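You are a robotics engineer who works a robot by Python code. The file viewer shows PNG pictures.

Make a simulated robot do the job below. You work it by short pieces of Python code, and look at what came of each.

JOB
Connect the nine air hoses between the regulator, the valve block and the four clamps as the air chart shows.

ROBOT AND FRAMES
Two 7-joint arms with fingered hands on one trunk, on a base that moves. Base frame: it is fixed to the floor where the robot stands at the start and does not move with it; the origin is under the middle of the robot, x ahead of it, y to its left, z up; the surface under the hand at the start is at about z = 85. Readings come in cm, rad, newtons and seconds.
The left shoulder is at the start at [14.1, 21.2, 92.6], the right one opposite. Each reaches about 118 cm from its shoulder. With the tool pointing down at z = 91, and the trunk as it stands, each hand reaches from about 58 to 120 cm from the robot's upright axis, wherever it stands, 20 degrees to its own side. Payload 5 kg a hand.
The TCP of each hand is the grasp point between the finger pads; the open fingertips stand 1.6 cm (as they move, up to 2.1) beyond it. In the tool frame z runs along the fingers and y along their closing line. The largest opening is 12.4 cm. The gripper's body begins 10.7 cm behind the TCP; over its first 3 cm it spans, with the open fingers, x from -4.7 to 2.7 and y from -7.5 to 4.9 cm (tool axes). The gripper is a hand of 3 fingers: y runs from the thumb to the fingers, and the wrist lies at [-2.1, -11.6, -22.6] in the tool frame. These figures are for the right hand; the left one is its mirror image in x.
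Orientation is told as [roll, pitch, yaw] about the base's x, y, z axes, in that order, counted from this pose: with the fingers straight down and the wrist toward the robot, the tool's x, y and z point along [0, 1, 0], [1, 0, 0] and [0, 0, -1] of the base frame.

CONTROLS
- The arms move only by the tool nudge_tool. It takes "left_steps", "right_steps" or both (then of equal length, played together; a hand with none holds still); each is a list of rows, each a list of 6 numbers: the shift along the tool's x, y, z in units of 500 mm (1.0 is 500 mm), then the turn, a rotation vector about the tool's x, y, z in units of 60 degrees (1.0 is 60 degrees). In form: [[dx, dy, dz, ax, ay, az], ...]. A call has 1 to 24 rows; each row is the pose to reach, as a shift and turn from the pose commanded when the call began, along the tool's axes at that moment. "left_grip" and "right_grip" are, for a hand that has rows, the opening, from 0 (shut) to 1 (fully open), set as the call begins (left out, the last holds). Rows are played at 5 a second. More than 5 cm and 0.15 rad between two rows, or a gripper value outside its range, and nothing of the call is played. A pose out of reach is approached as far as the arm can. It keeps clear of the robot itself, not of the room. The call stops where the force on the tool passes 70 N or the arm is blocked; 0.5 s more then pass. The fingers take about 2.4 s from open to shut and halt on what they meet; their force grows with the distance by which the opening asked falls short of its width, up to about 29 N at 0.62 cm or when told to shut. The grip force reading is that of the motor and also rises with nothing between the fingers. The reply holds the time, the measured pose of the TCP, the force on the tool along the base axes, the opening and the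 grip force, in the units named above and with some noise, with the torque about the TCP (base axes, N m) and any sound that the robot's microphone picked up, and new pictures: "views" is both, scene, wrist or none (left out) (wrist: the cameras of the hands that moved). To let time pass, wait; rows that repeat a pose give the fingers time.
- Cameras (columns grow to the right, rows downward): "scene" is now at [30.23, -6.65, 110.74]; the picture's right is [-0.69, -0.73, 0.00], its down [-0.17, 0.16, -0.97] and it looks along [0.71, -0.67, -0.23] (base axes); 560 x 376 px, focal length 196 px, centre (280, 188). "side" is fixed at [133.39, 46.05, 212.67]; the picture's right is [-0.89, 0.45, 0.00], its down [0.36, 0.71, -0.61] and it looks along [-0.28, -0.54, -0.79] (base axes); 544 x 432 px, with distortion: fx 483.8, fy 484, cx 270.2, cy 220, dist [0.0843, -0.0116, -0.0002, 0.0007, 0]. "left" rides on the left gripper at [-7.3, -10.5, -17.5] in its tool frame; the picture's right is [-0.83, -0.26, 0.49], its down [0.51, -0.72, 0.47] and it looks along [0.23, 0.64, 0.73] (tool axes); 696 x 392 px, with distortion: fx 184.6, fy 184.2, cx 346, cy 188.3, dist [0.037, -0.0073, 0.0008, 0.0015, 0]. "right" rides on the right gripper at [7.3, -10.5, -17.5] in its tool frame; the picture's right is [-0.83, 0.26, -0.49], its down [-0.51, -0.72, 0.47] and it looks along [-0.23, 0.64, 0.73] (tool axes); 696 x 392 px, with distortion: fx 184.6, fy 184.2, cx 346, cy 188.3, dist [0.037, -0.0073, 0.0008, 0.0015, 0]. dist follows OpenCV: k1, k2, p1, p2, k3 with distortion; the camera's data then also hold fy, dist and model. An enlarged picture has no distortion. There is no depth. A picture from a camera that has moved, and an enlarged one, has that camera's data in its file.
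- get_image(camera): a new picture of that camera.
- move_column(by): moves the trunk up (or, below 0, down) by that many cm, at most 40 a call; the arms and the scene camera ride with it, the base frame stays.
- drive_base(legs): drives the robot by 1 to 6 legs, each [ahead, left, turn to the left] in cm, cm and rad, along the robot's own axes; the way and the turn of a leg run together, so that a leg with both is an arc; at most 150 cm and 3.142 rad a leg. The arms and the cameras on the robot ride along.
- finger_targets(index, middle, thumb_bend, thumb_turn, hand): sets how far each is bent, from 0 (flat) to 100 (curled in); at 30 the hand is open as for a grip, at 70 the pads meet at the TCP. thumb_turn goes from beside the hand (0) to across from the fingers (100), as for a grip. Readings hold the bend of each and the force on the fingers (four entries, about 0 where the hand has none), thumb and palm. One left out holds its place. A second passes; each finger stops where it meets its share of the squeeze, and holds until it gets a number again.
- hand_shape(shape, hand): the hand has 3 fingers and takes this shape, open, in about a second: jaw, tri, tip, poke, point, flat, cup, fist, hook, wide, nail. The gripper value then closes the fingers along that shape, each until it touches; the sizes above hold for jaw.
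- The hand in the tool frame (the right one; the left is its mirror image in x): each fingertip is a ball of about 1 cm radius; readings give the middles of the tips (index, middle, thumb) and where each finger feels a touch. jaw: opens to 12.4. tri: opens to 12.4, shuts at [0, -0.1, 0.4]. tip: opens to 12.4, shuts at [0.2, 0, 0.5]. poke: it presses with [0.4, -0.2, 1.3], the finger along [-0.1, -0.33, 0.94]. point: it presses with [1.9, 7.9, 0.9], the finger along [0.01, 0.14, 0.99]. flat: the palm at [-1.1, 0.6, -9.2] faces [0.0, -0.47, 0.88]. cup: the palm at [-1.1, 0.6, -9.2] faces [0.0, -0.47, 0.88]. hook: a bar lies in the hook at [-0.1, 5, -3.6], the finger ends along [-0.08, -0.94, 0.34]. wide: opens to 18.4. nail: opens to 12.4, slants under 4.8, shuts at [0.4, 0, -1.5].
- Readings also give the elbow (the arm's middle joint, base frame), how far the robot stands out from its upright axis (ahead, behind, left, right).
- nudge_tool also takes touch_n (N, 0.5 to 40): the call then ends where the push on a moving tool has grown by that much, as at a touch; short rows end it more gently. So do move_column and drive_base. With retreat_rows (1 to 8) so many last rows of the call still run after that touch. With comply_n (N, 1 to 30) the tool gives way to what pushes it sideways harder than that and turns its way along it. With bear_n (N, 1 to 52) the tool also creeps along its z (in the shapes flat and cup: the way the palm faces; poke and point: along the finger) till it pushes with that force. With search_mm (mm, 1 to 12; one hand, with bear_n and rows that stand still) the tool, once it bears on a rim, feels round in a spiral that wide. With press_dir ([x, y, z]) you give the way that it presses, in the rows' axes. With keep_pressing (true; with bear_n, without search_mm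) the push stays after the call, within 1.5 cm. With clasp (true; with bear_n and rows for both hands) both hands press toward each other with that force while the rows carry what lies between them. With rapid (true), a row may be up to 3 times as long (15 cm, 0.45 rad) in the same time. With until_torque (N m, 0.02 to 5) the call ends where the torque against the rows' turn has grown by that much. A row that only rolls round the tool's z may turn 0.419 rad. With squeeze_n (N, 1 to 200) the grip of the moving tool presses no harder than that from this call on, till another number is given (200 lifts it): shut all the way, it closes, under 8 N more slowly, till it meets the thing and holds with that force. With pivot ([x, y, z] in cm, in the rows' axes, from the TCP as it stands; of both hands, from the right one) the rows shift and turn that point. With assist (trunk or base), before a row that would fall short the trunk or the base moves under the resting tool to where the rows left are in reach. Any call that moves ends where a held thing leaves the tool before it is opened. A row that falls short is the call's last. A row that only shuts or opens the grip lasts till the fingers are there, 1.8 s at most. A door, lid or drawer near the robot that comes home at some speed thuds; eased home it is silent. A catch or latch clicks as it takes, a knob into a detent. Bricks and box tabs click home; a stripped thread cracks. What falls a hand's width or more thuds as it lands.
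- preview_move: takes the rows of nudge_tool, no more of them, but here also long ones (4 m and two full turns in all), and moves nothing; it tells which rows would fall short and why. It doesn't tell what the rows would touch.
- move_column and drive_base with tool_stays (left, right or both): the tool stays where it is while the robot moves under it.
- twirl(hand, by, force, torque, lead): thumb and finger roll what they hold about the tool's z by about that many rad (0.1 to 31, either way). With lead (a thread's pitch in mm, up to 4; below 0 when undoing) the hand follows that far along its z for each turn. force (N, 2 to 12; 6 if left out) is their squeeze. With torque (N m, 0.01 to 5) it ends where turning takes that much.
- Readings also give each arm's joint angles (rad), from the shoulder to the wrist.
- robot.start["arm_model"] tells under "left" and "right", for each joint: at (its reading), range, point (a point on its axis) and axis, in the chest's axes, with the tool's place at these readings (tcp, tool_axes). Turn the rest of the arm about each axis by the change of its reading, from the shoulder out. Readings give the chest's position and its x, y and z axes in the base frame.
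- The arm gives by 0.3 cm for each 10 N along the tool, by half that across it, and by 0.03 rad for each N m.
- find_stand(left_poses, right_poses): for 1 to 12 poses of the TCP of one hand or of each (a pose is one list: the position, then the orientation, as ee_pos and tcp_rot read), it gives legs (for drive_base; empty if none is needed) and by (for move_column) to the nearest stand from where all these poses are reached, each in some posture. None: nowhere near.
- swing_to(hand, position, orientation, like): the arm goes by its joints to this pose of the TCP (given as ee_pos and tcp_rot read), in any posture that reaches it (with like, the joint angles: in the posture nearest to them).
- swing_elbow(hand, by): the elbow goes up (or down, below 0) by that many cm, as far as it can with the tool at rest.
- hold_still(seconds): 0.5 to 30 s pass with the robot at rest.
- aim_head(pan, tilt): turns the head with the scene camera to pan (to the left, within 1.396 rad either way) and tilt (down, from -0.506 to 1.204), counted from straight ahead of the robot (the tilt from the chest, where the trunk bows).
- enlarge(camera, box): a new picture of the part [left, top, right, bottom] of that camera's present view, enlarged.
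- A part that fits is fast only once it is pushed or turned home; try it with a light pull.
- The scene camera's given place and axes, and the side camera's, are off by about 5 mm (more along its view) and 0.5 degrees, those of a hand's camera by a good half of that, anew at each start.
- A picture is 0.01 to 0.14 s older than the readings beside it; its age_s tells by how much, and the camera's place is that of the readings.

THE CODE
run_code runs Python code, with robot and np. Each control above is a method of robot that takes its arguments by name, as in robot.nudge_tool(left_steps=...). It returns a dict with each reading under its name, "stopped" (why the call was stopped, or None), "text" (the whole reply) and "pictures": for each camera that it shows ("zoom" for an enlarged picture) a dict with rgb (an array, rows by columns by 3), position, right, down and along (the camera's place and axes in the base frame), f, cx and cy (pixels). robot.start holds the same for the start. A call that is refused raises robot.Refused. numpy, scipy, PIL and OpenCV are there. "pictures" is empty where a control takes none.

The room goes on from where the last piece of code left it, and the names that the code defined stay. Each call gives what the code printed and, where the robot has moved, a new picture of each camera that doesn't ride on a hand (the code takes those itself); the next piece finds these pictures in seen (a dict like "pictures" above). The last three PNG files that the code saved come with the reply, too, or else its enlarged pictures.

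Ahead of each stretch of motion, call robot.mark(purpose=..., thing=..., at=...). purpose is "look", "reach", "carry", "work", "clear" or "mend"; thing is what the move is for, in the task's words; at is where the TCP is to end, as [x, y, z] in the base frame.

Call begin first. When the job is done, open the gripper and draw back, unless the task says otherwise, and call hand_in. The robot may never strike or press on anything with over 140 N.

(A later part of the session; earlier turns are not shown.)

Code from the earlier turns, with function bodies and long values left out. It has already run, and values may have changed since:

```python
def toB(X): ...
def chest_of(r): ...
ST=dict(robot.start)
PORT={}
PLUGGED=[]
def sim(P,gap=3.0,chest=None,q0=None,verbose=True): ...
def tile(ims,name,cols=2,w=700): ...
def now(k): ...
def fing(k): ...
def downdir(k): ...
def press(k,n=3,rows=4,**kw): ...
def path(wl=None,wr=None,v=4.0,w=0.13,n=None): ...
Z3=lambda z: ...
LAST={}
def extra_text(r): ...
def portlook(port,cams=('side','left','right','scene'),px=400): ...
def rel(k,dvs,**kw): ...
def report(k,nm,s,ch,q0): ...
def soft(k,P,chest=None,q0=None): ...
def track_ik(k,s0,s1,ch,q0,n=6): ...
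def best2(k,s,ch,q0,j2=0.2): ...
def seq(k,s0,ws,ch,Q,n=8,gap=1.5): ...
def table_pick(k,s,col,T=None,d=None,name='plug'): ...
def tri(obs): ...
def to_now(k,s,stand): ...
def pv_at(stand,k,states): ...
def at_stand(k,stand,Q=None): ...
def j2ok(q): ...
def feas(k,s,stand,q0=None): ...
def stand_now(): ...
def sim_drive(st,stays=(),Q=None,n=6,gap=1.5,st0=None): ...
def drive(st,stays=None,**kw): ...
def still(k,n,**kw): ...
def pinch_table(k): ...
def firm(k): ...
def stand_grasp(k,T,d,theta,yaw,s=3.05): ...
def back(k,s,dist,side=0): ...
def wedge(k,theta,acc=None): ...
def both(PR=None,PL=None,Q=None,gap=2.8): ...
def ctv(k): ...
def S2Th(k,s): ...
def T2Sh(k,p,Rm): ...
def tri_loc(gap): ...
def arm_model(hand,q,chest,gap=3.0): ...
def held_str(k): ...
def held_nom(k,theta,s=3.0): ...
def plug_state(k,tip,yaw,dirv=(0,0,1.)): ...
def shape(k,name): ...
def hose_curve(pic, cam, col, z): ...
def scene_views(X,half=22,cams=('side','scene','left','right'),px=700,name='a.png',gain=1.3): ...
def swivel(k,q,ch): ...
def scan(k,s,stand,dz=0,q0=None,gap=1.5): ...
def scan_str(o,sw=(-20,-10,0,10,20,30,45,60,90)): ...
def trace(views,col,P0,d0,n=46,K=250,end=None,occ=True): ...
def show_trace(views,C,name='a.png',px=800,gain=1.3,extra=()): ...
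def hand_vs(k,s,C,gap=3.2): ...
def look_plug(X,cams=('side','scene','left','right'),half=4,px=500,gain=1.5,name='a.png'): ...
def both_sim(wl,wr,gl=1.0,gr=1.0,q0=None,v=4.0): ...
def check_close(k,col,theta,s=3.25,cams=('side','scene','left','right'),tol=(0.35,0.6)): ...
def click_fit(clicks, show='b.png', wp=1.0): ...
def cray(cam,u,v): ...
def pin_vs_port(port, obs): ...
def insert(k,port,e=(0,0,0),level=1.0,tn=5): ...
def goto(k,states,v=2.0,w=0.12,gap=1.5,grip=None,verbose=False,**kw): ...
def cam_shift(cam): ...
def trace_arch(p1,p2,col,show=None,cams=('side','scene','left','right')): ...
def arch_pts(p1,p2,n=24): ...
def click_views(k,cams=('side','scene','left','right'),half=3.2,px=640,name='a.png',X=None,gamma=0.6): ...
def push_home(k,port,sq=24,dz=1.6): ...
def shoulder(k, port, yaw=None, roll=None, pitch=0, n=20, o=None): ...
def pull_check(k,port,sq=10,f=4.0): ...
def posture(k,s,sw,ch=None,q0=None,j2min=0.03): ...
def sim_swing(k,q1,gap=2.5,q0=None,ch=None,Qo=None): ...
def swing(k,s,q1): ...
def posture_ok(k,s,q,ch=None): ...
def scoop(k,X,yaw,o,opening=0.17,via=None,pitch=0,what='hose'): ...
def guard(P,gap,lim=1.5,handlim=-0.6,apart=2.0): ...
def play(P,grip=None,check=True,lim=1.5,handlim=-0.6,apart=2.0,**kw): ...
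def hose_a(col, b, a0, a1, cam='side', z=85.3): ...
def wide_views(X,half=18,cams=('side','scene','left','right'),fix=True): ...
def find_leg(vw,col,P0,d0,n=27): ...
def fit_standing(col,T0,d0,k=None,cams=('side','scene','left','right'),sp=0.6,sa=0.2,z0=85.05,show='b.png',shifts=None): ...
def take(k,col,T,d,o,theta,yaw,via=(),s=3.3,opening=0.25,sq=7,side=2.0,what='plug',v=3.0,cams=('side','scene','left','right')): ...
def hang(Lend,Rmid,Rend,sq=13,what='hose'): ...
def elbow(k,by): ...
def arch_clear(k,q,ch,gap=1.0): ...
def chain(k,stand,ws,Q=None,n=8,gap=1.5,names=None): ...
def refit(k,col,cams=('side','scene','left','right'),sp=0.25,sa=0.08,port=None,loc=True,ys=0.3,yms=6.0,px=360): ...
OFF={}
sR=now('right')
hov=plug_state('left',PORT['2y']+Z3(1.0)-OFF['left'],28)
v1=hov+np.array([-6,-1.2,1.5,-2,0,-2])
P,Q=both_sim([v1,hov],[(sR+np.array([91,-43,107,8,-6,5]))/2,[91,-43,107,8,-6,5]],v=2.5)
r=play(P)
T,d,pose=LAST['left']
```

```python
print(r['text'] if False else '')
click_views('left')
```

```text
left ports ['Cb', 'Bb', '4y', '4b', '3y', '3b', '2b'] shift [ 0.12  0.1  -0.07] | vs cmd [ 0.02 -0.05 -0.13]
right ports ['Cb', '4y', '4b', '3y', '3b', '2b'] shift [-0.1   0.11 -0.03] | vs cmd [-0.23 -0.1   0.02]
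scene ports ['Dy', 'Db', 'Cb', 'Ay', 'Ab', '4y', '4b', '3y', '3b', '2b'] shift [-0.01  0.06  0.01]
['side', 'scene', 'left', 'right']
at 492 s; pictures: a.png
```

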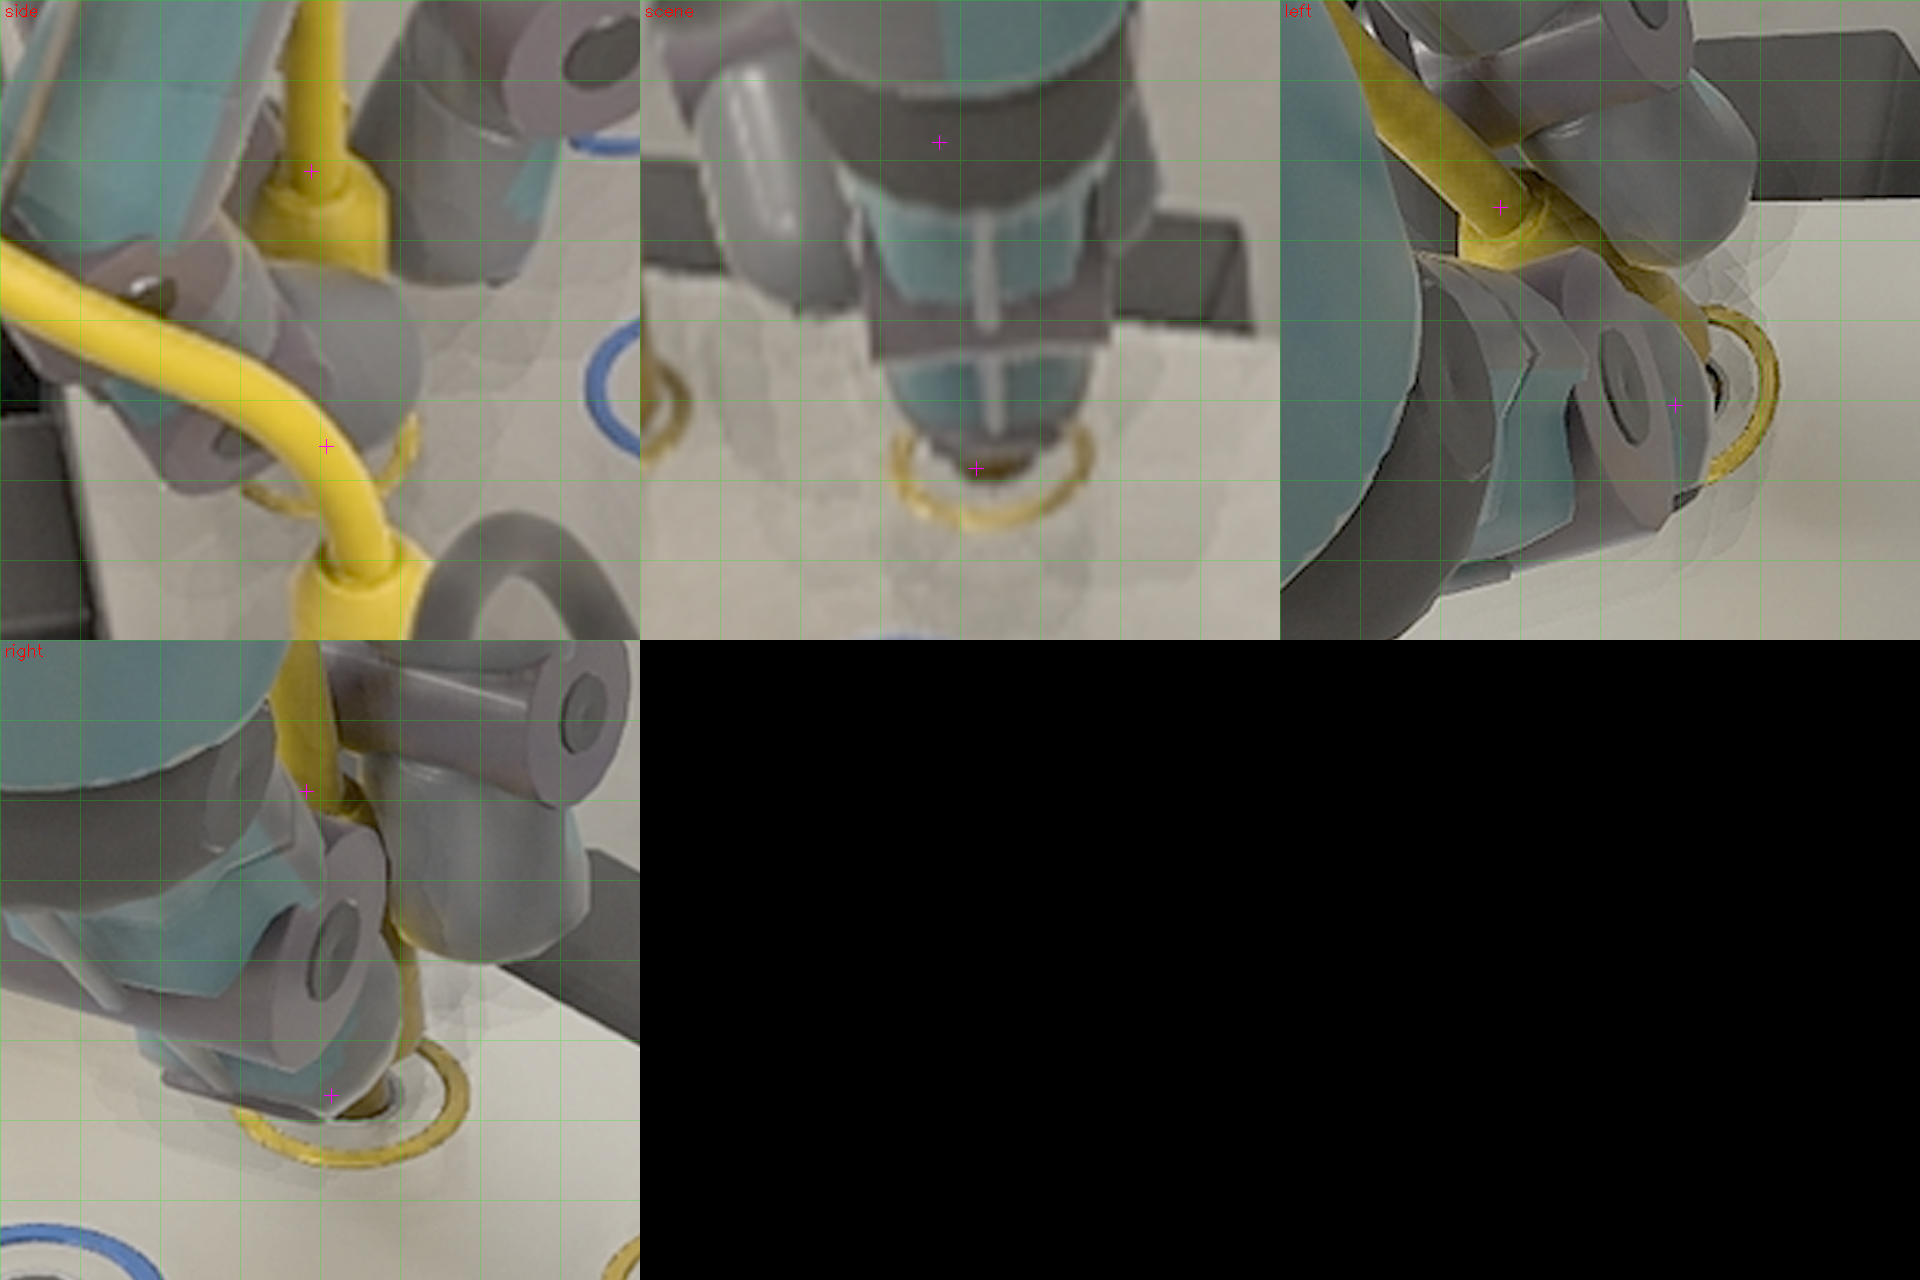

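```python
click_fit([('side',4.5,313,177),('left',4.5,225,208),('right',0.6,355,440),('scene',0.45,352,458)],show=None)
print(LAST['left'][0]-PORT['2y']); z0=now('left')[2]
r=press('left',n=4,rows=3); print(extra_text(r)); fing('left'); print(now('left')[2]-z0)
tile(portlook('2y'),'a.png',cols=4,w=400)
```

```text
left tip [100.51 -18.04  90.74] dir [-0.01  0.03  1.  ] elev 87.9 az 109.1 | in hand: theta 86.2 yawmis 7.1 pinch at 3.45 offset [0.06 0.16 0.02] | miss [0.04, 0.01, 0.03, 0.03]
[ 0.03 -0.05 -0.39]
stops so far: 1
left S [100.29 -17.99  94.29  -6.13  -6.88  27.83] gap 0.01 grip 9.8 tips [-1.29, 0.75, 0.48] [0.02, -1.34, 0.4] ff 7.6 10.4 touch [[-0.78, 0.44, 0.43], [0.61, 0.5, 0.52], [-0.13, -0.53, 0.54]] F [-1.23, -1.61, 2.35]
-0.029593896467730474
at 493 s; pictures: scene, side, a.png
```

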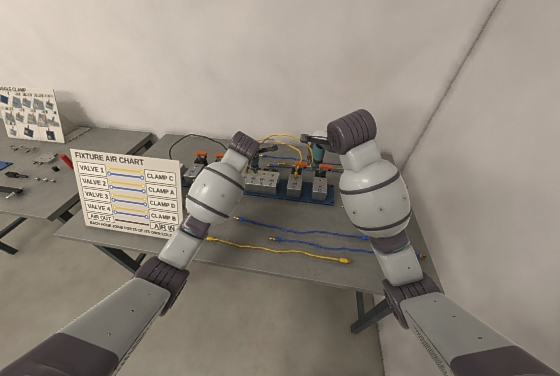

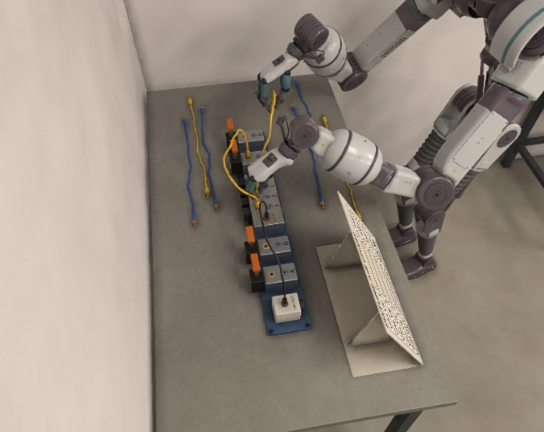

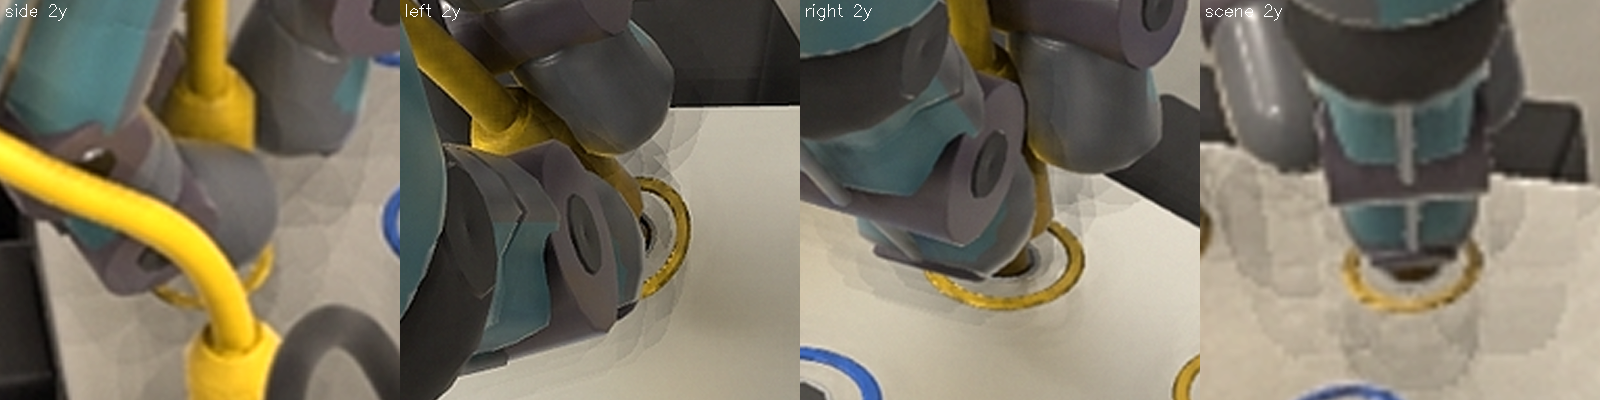

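```python
F=toB(np.array(ST['left_mean force'])-np.array([-0.4,0,-0.5])); print(F)
dv=np.r_[F[:2]/np.linalg.norm(F[:2])*0.13,0]
r=rel('left',[dv*0.6,dv,dv,dv],bear_n=5,press_dir=downdir('left')); fing('left'); print(now('left')[2]-z0)
tile(portlook('2y'),'a.png',cols=4,w=400)
```

```text
[-0.32 -1.78  2.85]
  > stops so far: 1
left S [100.32 -18.05  94.27  -6.07  -6.88  27.83] gap 0.01 grip 10.1 tips [-1.29, 0.75, 0.48] [0.02, -1.34, 0.4] ff 7.7 10.4 touch [[-0.71, 0.38, 0.53], [0.59, 0.47, 0.64], [-0.12, -0.49, 0.4]] F [-1.13, -1.15, 4.23]
-0.04963822089536052
at 495 s; pictures: scene, side, a.png
```

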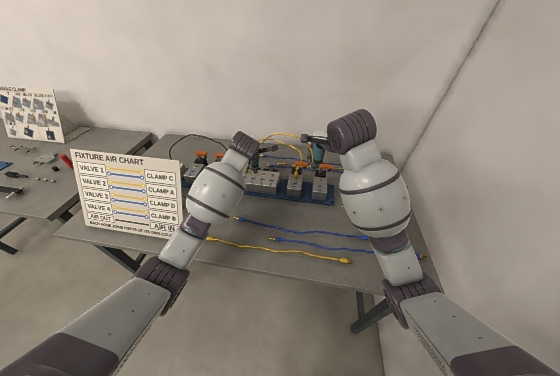

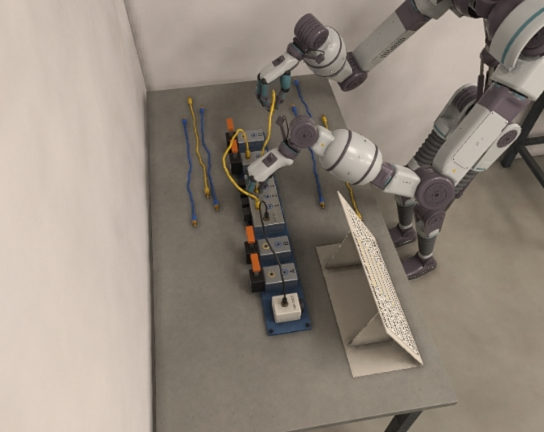

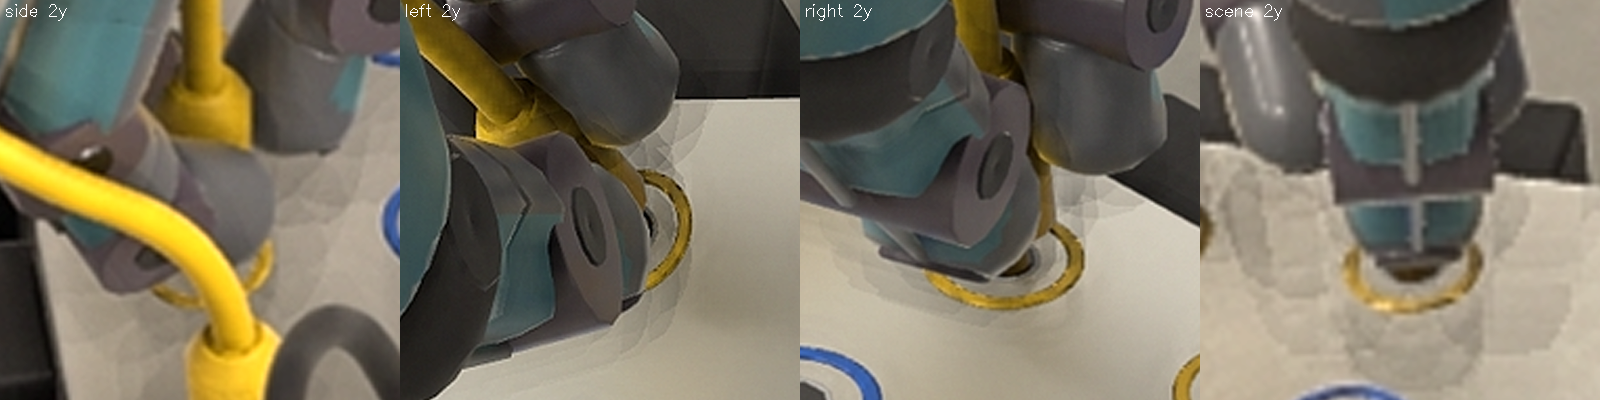

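```python
ims=refit('left','yellow' if 'yellow' in str(globals().get('COL',''))+'yellow' else 'y',port='2y',px=480)
tile(ims,'a.png',cols=4,w=480)
```

```text
left ports ['Cb', 'Bb', '4y', '4b', '3y', '3b', '2b'] shift [-0.01 -0.03 -0.16] | vs cmd [ 0.02 -0.05 -0.13]
scene ports ['Dy', 'Db', 'Cb', 'Ay', 'Ab', '4y', '4b', '3y', '3b', '2b'] shift [-0.    0.06  0.01]
right ports ['Cb', '4y', '4b', '3y', '3b', '2b'] shift [-0.01 -0.05  0.03] | vs cmd [-0.24 -0.1  -0.01]
left tip [ 99.88 -17.67  90.76] dir [ 0.06 -0.04  1.  ] elev 86.2 az -34.3 | side 0.05/0.34 scene 0.01/0.26 left 0.04/0.38 right 0.05/0.37
   in hand: theta 80.7 yawmis 8.9 pinch at 3.41 offset [ 0.38 -0.1  -0.08] | moved [-0.63  0.4   0.07]
   tip - port [-0.6   0.33 -0.38]
at 495 s; pictures: a.png
```

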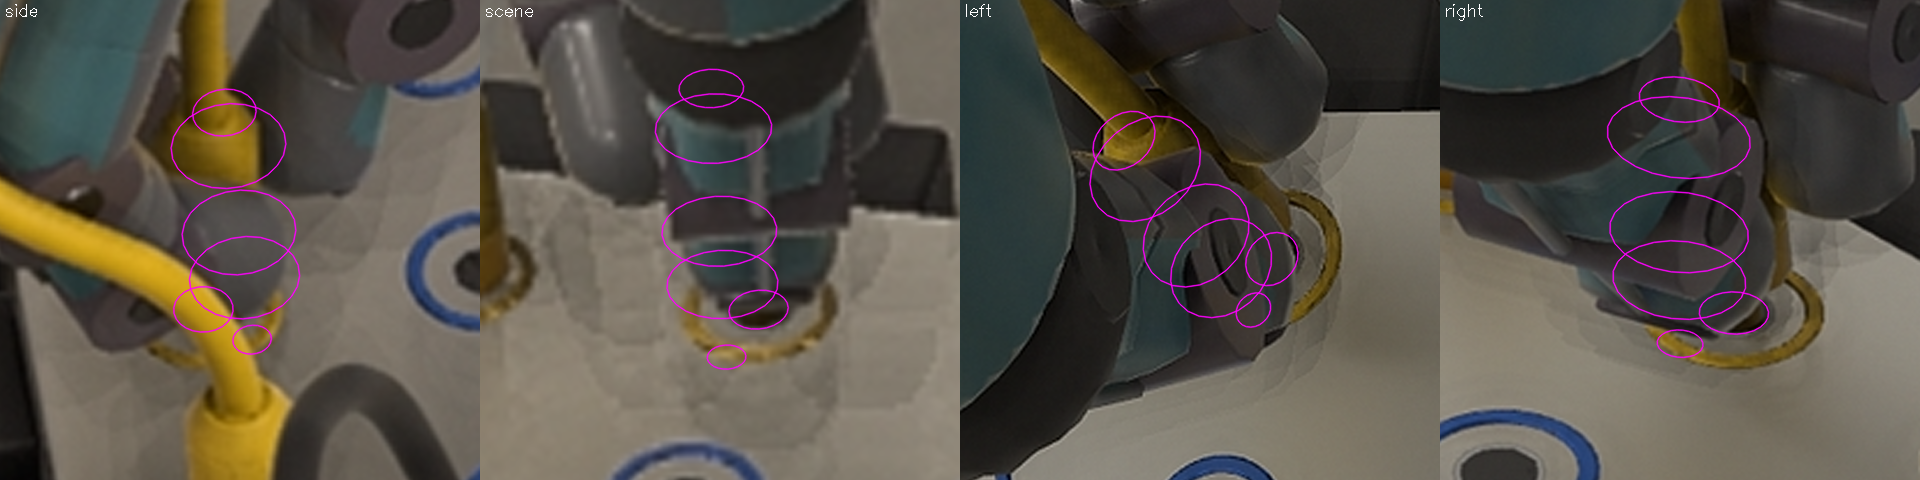

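```python
ok=shoulder('left','2y'); print(ok)
tile(portlook('2y'),'a.png',cols=4,w=400)
```

```text
left ports ['Cb', 'Bb', '4y', '4b', '3y', '3b', '2b'] shift [-0.01 -0.03 -0.16] | vs cmd [ 0.02 -0.05 -0.13]
left S [100.46 -18.02  95.44  -3.09  -0.17  27.77] gap 1.54 grip 0.0 tips [-1.29, 1.63, 0.53] [0.05, -1.69, 0.23] ff 0.1 0.1 touch None F [0.5, 0.1, -0.2]
  > stops so far: 1
left S [100.55 -18.03  95.6   -3.09  -0.29  27.72] gap 0.22 grip 5.2 tips [-1.28, 0.48, 0.52] [-0.01, -1.36, 0.4] ff 0.1 0.0 touch [None, [0.74, 0.68, 0.97], None] F [-0.2, -0.32, 0.38]
press stops so far: 1
left S [100.51 -18.06  94.66  -3.21  -0.57  28.06] gap 0.1 grip 5.3 tips [-1.21, 0.17, 0.4] [-0.04, -1.05, 0.35] ff 2.1 12.0 touch [[-0.54, 0.16, 0.76], [0.71, 0.86, 1.18], [-0.04, -0.28, 0.66]] F [-0.23, 0.16, 11.43]
press heard: snap | stops so far: 1
left S [100.56 -18.17  94.27  -3.21  -0.57  28.18] gap 0.11 grip 4.7 tips [-1.21, 0.17, 0.4] [-0.04, -1.05, 0.35] ff 2.7 10.9 touch [[-0.53, 0.18, 0.77], [0.63, 0.89, 1.22], [-0.02, -0.32, 0.75]] F [-1.63, -0.28, 16.91]
True
at 500 s; pictures: scene, side, a.png
```

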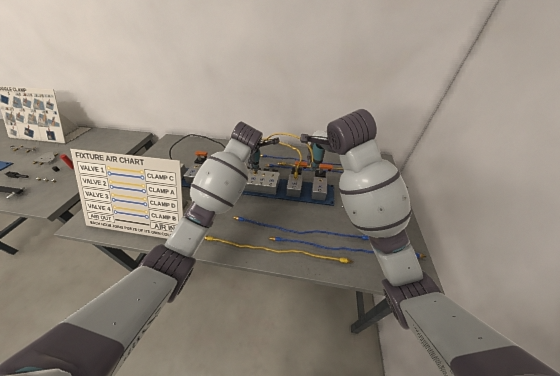

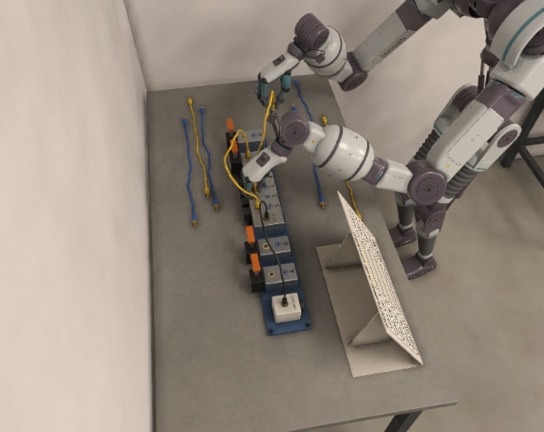

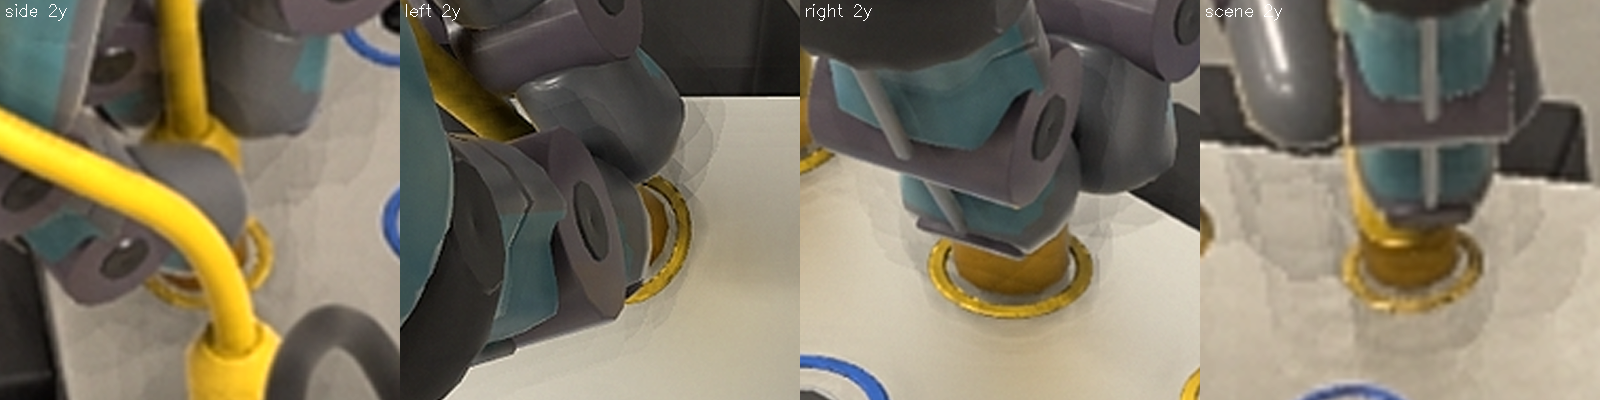

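```python
ok=pull_check('left','2y',f=3.0); print(ok)
tile(portlook('2y'),'a.png',cols=4,w=400)
```

```text
> stops so far: 1
left S [100.56 -18.09  94.58  -3.09  -0.17  28.18] gap 1.52 grip 0.2 tips [-1.19, 1.58, 0.52] [-0.02, -1.77, 0.3] ff 0.0 0.0 touch None F [0.3, -1.0, -0.6]
left ports ['Cb', 'Bb', '4y', '4b', '3y', '3b', '2b'] shift [ 0.01 -0.   -0.08] | vs cmd [-0.03 -0.04 -0.11]
  > stops so far: 1
left S [100.29 -17.82  93.17  -3.04  -0.17  28.12] gap 0.37 grip 6.9 tips [-1.28, 1.34, 0.55] [0.0, -1.45, 0.4] ff 3.7 6.4 touch [[-0.7, 0.84, 0.56], [0.57, 0.51, 0.53], [-0.09, -0.42, 0.36]] F [0.01, -0.24, 0.79]
  > stops so far: 1
left S [100.36 -17.81  93.26  -3.04  -0.06  28.12] gap 0.0 grip 10.2 tips [-1.3, 1.26, 0.57] [0.0, -1.45, 0.4] ff 5.5 10.1 touch [[-0.81, 0.7, 0.52], [0.5, 0.55, 0.6], [-0.13, -0.56, 0.39]] F [-2.76, 0.09, -3.55]
pull 3.5 N, hand rose 0.09
True
at 505 s; pictures: scene, side, a.png
```

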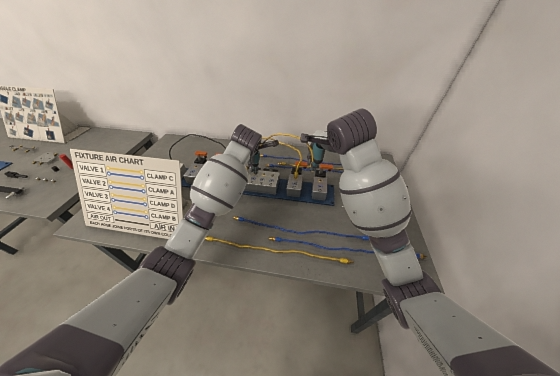

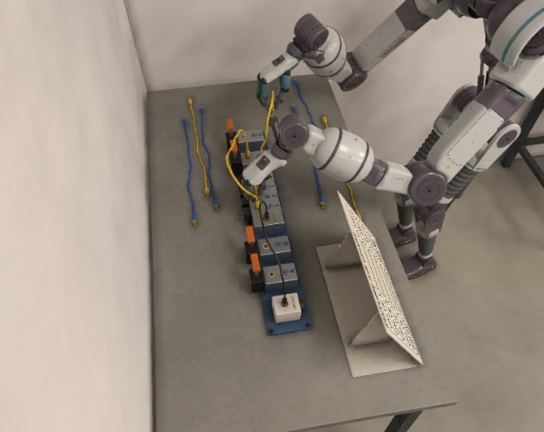

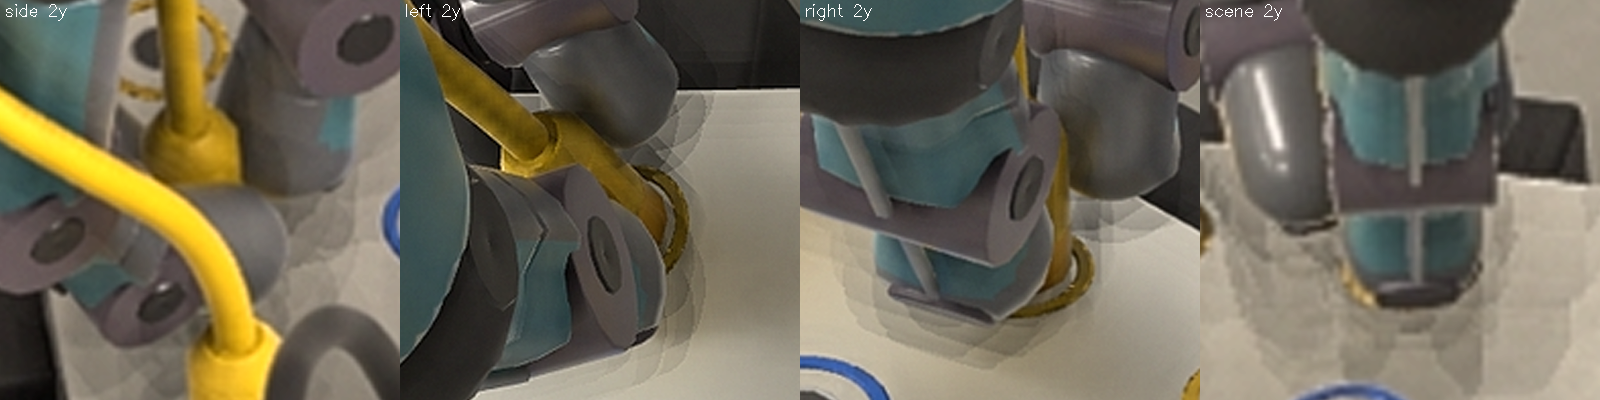

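```python
PLUGGED.append('2y')
sL=now('left'); sR=now('right')
wl=[sL+np.array([-0.3,0.6,6.5,0,-2,0]),[92,-15,104,-3,-10,27],[78,-18,103,0,-22,27],[66,-24,100,0,-32,30]]
wr=[sR,sR+np.array([1,0,2,0,0,2]),[96,-38,114,8,-5,18],[104,-30,116,8,-3,38]]
P,Q=both_sim(wl,wr,gl=2.3,gr=1.0,v=4.0)
SC=(31,-40,50)
for rr in ([104,-30,116,8,-3,38],[109,-24,115,7,-2,50]):
    q=chain('right',stand_now(),[rr],Q=Q); Q2=dict(Q); Q2['right']=q
    Q3=sim_drive(SC,stays=('right',),Q=Q2)
OFF['right']
hovA=plug_state('right',PORT['Ay']+Z3(1.0),95); print(hovA)
q=chain('right',SC,[[111,-6,113,7,-2,70],[106,8,106,hovA[3],hovA[4],88],hovA],Q=Q3)
```

```text
sim left N 13 | near 0.4 tip plug2y 0 | chart 7.3 fa19 0 | ikerr 0.01 lim 0.00 q [ 0.4   0.46 -0.87  2.51 -0.77 -1.75  0.99] elbow [24.12 -1.79 90.67]
 sim right N 13 | near 4.1 el2 table 0 | chart 36.4 tip 12 | ikerr 0.00 lim 0.23 q [ 1.24  0.14 -0.36  1.46  0.65 -1.61  0.08] elbow [ 68.32 -61.54 110.15]
 arms apart 10.1 cam PIP 0
  arches left -1.1 imid 1y-Cy 2
  arches right 6.8 mtip 1y-Cy 9
   r [104 -30 116   8  -3  38] near 16.7 el2 table | chart 36.4 | e0.0 lim0.39 q [ 1.24  0.14  1.46 -1.61] el [ 68 -62 110] 
 drive left near 10.0 tip CHART | chart 10.0 tip | lim 0.00 e 0.0 q [ 0.4   0.46 -0.87  2.51 -0.77 -1.75  0.99] el [ 8 -6 91] S [ 54.    4.3 100.    0.  -32.   70.1]
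 drive right near 7.1 el2 table | chart 36.4 tip | lim 0.09 e 0.0 q [ 0.56  0.69  0.48  2.19  0.81 -1.91  0.32] el [ 82 -61 101] S [104. -30. 116.   8.  -3.  38.]
 apart 17.7
   r [109 -24 115   7  -2  50] near 17.4 el2 table | chart 35.4 | e0.0 lim0.41 q [ 1.39  0.04  1.09 -1.5 ] el [ 71 -56 116] 
 drive left near 10.0 tip CHART | chart 10.0 tip | lim 0.00 e 0.0 q [ 0.4   0.46 -0.87  2.51 -0.77 -1.75  0.99] el [ 8 -6 91] S [ 54.    4.3 100.    0.  -32.   70.1]
 drive right near 7.7 el2 blkD | chart 35.4 tip | lim 0.21 e 0.0 q [ 0.69  0.73  0.31  1.96  0.89 -1.79  0.14] el [ 86 -59 104] S [109. -24. 115.   7.  -2.  50.]
 apart 16.2
[100.57  11.57  95.35  14.21   0.34  95.  ]
   r [111  -6 113   7  -2  70] near 6.9 el2 blkD | chart 29.2 | e0.0 lim0.23 q [ 1.01  0.6   1.59 -1.67] el [ 89 -46 107] 
   r [106   8 106  14   0  88] near 8.4 mtip armA | chart 20.9 | e0.0 lim0.35 q [ 1.17  0.41  1.22 -1.62] el [ 87 -35 109] 
   r [101  12  95  14   0  95] near 0.7 mtip armA | chart 15.1 | e0.0 lim0.40 q [ 1.08  0.33  1.16 -1.52] el [ 83 -33 105] 1y-Cy:-0.5 fa19, IN-OUT:-0.8 palm2
at 505 s; pictures: none, as the robot has not moved
```

```python
wl=[sL+np.array([-0.3,0.6,6.5,0,-2,0]),[92,-15,104,-3,-10,27],[78,-18,103,0,-22,27],[67.5,-24,100,0,-32,30]]
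wr=[sR+np.array([0,0,0.3,0,0,0]),sR+np.array([1.5,0.5,3,0,0,3]),[98,-36,115,8,-5,22],[107.5,-26.5,115.5,7,-2,46]]
P,Q=both_sim(wl,wr,gl=2.3,gr=1.0,v=3.5)
robot.mark(purpose='clear',thing='plug in valve 2',at=S2Th('left',wl[-1])[0].tolist())
r=rel('left',[Z3(-0.05),Z3(-0.05)],left_grip=0.18); fing('left')
P=path(wl=wl,wr=wr,v=3.5)
robot.mark(purpose='carry',thing='yellow hose plug to clamp A',at=S2Th('right',wr[-1])[0].tolist())
r=play(P); print(extra_text(r)); fing('left'); fing('right'); print(ST['right_joint angles'],toB(ST['right_elbow']))
Q3=sim_drive(SC,stays=('right',))
```

```text
sim left N 15 | near 0.4 tip plug2y 0 | chart 7.3 fa19 0 | ikerr 0.00 lim 0.03 q [ 0.42  0.45 -0.86  2.49 -0.74 -1.74  0.99] elbow [25.22 -2.06 90.68]
 sim right N 15 | near 4.1 el2 table 0 | chart 36.0 tip 13 | ikerr 0.00 lim 0.23 q [ 1.34  0.09 -0.39  1.23  0.71 -1.54 -0.1 ] elbow [ 70.18 -58.63 114.2 ]
 arms apart 10.0 cam PIP 0
  arches left -1.2 palm1 1y-Cy 0
  arches right 6.1 ttip 1y-Cy 13
  > stops so far: 1
left S [100.62 -17.81  93.5   -3.04  -0.17  28.12] gap 2.24 grip 0.0 tips [-1.31, 2.14, 0.51] [0.03, -2.23, 0.38] ff 0.0 0.1 touch None F [-0.2, -0.3, 1.5]
stops so far: 1
left S [ 67.49 -24.02 100.04  -0.4  -31.68  30.12] gap 2.16 grip 0.0 tips [-1.31, 2.14, 0.51] [0.03, -2.23, 0.38] ff 0.0 0.0 touch None F [-0.3, -0.5, -0.4]
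right S [107.36 -26.73 115.53   7.05  -2.12  45.88] gap 0.37 grip 6.0 tips [1.31, 1.13, 0.51] [0.0, -1.4, 0.42] ff 5.0 5.3 touch [[0.83, 0.58, 0.32], [-0.62, 0.46, 0.83], [0.16, -0.6, 0.4]] F [0.7, 0.0, -0.8]
[1.381, 0.18, -0.55, 1.237, 0.852, -1.468, -0.017] [ 71.22 -62.44 116.09]
 drive left near 8.8 tip CHART | chart 8.8 tip | lim 0.02 e 0.0 q [ 0.41  0.45 -0.85  2.49 -0.73 -1.74  0.99] el [ 9 -5 91] S [ 55.1   5.3 100.1  -0.5 -31.7  70.2]
 drive right near 15.5 el2 table | chart 36.1 tip | lim 0.39 e 0.0 q [ 0.5   0.98  0.29  2.05  1.05 -1.6   0.37] el [ 86 -70 110] S [107.3 -26.7 115.6   7.1  -2.1  45.9]
 apart 20.4
at 511 s; pictures: scene, side
```

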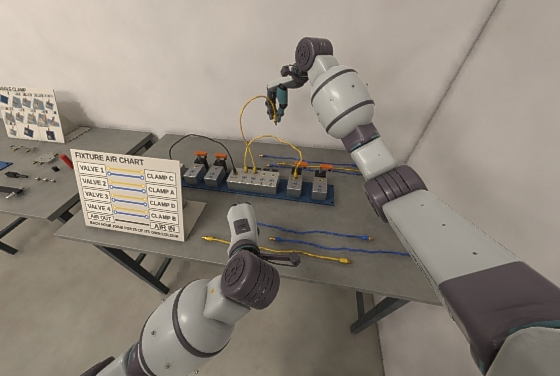

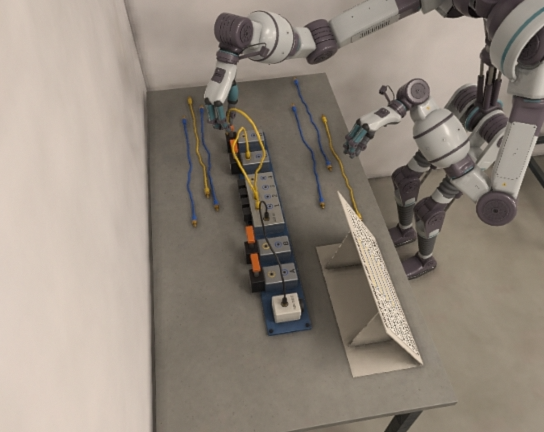

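```python
robot.mark(purpose='carry',thing='yellow hose plug to clamp A',at=S2Th('right',hovA)[0].tolist())
r=drive(SC,stays='right'); fing('right'); print(ST['right_joint angles'],toB(ST['right_elbow']))
click_views('right',cams=('side','scene','right'))
```

```text
t 517.3 stopped None base [17.84, -47.73, 0.577] chest [19.18, -46.41, 134.7] bow 15.3
  left tcpB [ 54.81   5.13 100.22] F [0.4, -1.5, 1.0] gap 2.16 grip 0.1 elbowB [ 8.48 -5.36 90.93] q [ 0.41  0.45 -0.85  2.49 -0.73 -1.74  0.99]
  right tcpB [107.21 -26.66 115.9 ] F [0.2, 0.0, -1.0] gap 0.37 grip 6.2 elbowB [ 85.58 -67.97 108.33] q [ 0.52  0.94  0.31  2.04  1.03 -1.64  0.34]
  > stops so far: 1
stand [ 31.06 -40.4   50.12]
right S [107.37 -26.42 115.49   7.22  -1.89  46.05] gap 0.37 grip 6.2 tips [1.31, 1.13, 0.51] [0.0, -1.4, 0.42] ff 5.3 5.7 touch [[0.85, 0.62, 0.33], [-0.62, 0.5, 0.71], [0.18, -0.57, 0.39]] F [0.2, 0.0, -1.0]
[0.522, 0.935, 0.307, 2.042, 1.028, -1.644, 0.344] [ 85.58 -67.97 108.33]
right ports ['Cb', '4y', '4b', '3y', '3b', '2b'] shift [-0.09  0.09 -0.01] | vs cmd [-0.1   0.07  0.09]
scene ports ['Dy', 'Db', 'Cb', 'By', 'Bb', 'Ay', 'Ab', '4y', '4b', '3y', '3b', '2b', '1b'] shift [-0.11  0.51 -0.1 ]
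['side', 'scene', 'right']
at 517 s; pictures: scene, side, a.png
```

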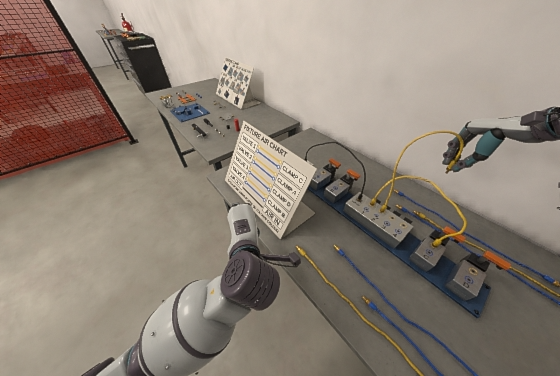

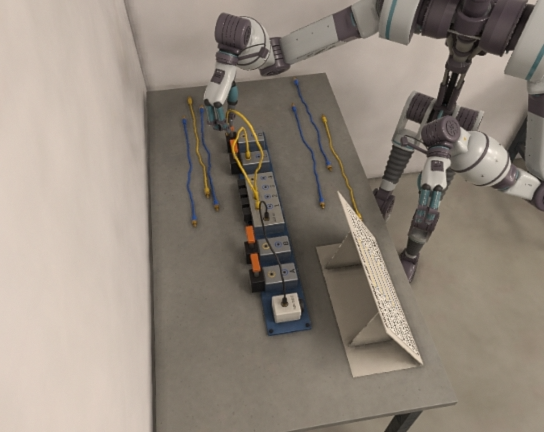

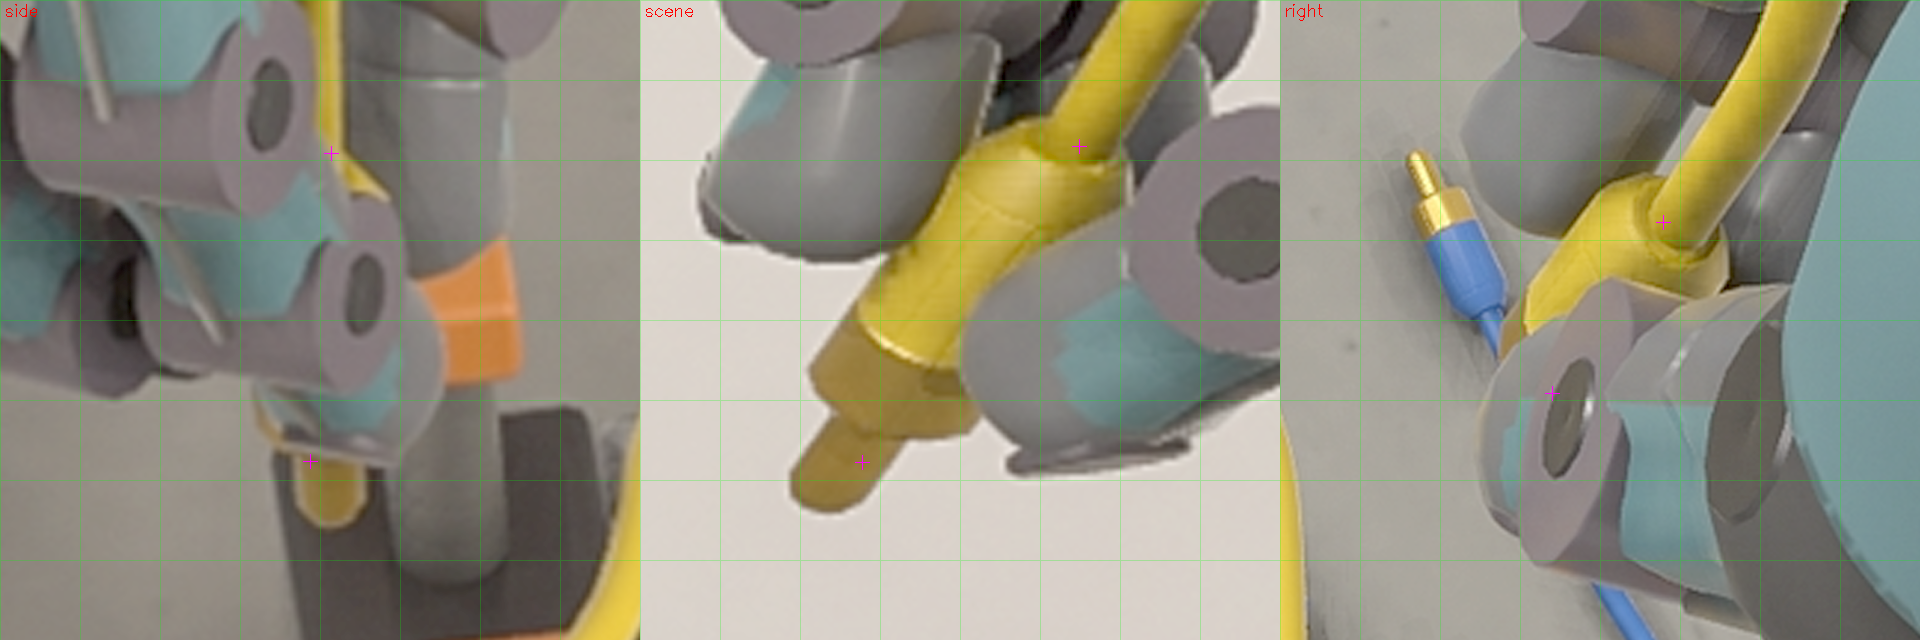

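```python
click_fit([('side',0.3,330,495),('scene',0.3,190,478),('scene',4.5,440,138),('right',4.5,402,222)],show=None)
hovA=plug_state('right',PORT['Ay']+Z3(1.0),95); print(hovA)
wr=[[111,-6,113,8,-2,70],[108.5,8,106,hovA[3],hovA[4],88],hovA+np.array([2.2,-0.3,4.0,0,0,-1]),hovA]
P=path(wr=wr,v=3.5); Q=sim(P,gap=1.0); soft('right',P)
print(arch_clear('right',Q['right'],chest_of(ST),1.0))
print(scan_str(scan('right',hovA,stand_now()))); print(swivel('right',Q['right'],chest_of(ST)))
C=trace_arch('1y','Cy','yellow',show='a.png')
```

```text
right tip [107.42 -26.45 112.18] dir [-0.    0.01  1.  ] elev 89.3 az 110.1 | in hand: theta 82.1 yawmis 2.3 pinch at 3.41 offset [-0.14  0.05 -0.02] | miss [0.08, 0.05, 0.09, 0.01]
[100.5   11.4   95.54   7.92  -2.32  95.  ]
 sim right N 16 | near 1.1 mtip armA 13 | chart 14.4 cam 15 | ikerr 0.00 lim 0.37 q [ 1.05  0.46 -0.41  1.29  1.09 -1.36 -0.48] elbow [ 85.92 -38.07 105.77]
 arms apart 23.9 cam ua1 15
  arches right -2.2 palm2 IN-OUT 15
1y-Cy:-1.1 fa19, IN-OUT:-2.2 palm2
 -20:  6/0.26/-0.1 -10:  8/0.30/ 0.0   0: 10/0.35/ 0.1  10: 12/0.42/ 0.2  20: 14/0.50/ 0.3  30: 14/0.59/ 0.4  45: 14/0.74/ 0.5  60: 14/0.89/ 0.7  90: 14/1.04/ 0.8
35.520153927908034
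1y Cy apex [ 98.4 -19.  112.5] a range [ 98.3 100.5]
at 517 s; pictures: a.png
```

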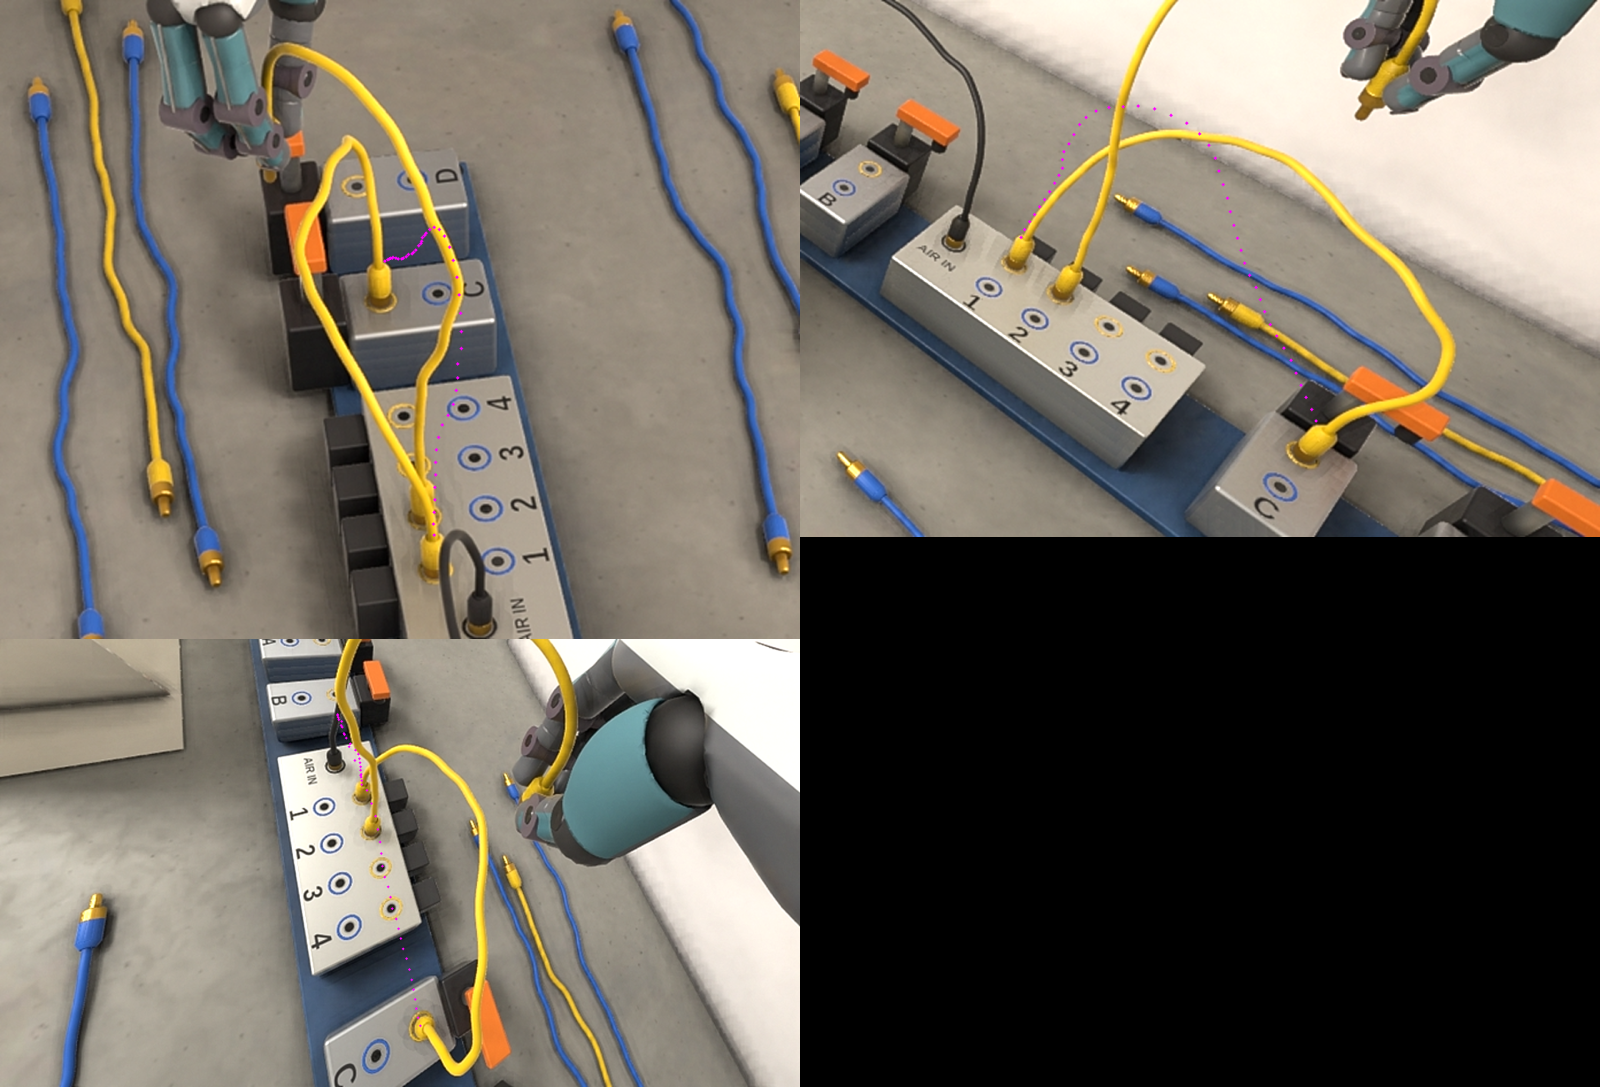

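```python
C=trace_arch('1y','Cy','y',show='a.png',cams=('side','scene','right'))
C2=trace_arch('IN','OUT','k',show='b.png',cams=('side','scene','right'))
print(np.round(C2[::4],1))
P=path(wr=wr,v=3.5); Q=sim(P,gap=1.0); soft('right',P)
print(arch_clear('right',Q['right'],chest_of(ST),1.0))
```

```text
1y Cy apex [105.9 -26.5 108.1] a range [100.3 106.3]
IN OUT apex [104.3   7.2 106.2] a range [ 98.5 104.7]
[[ 98.6  -9.   94.4]
 [ 99.   -9.   98.3]
 [100.2  -7.6 101.8]
 [102.3  -4.9 103.7]
 [104.3  -1.4 103.9]
 [104.7   2.4 105. ]
 [104.3   6.2 106.1]
 [104.6  10.1 105.9]
 [104.3  13.7 104.3]
 [104.   17.  102. ]
 [102.9  19.1  98.9]
 [100.1  20.5  96.4]]
 sim right N 16 | near 1.1 mtip armA 13 | chart 14.4 cam 15 | ikerr 0.00 lim 0.37 q [ 1.05  0.46 -0.41  1.29  1.09 -1.36 -0.48] elbow [ 85.92 -38.07 105.77]
 arms apart 23.9 cam ua1 15
  arches right -1.5 palm2 IN-OUT 15
1y-Cy:-0.9 fa19, IN-OUT:-1.5 palm2
at 517 s; pictures: a.png, b.png
```

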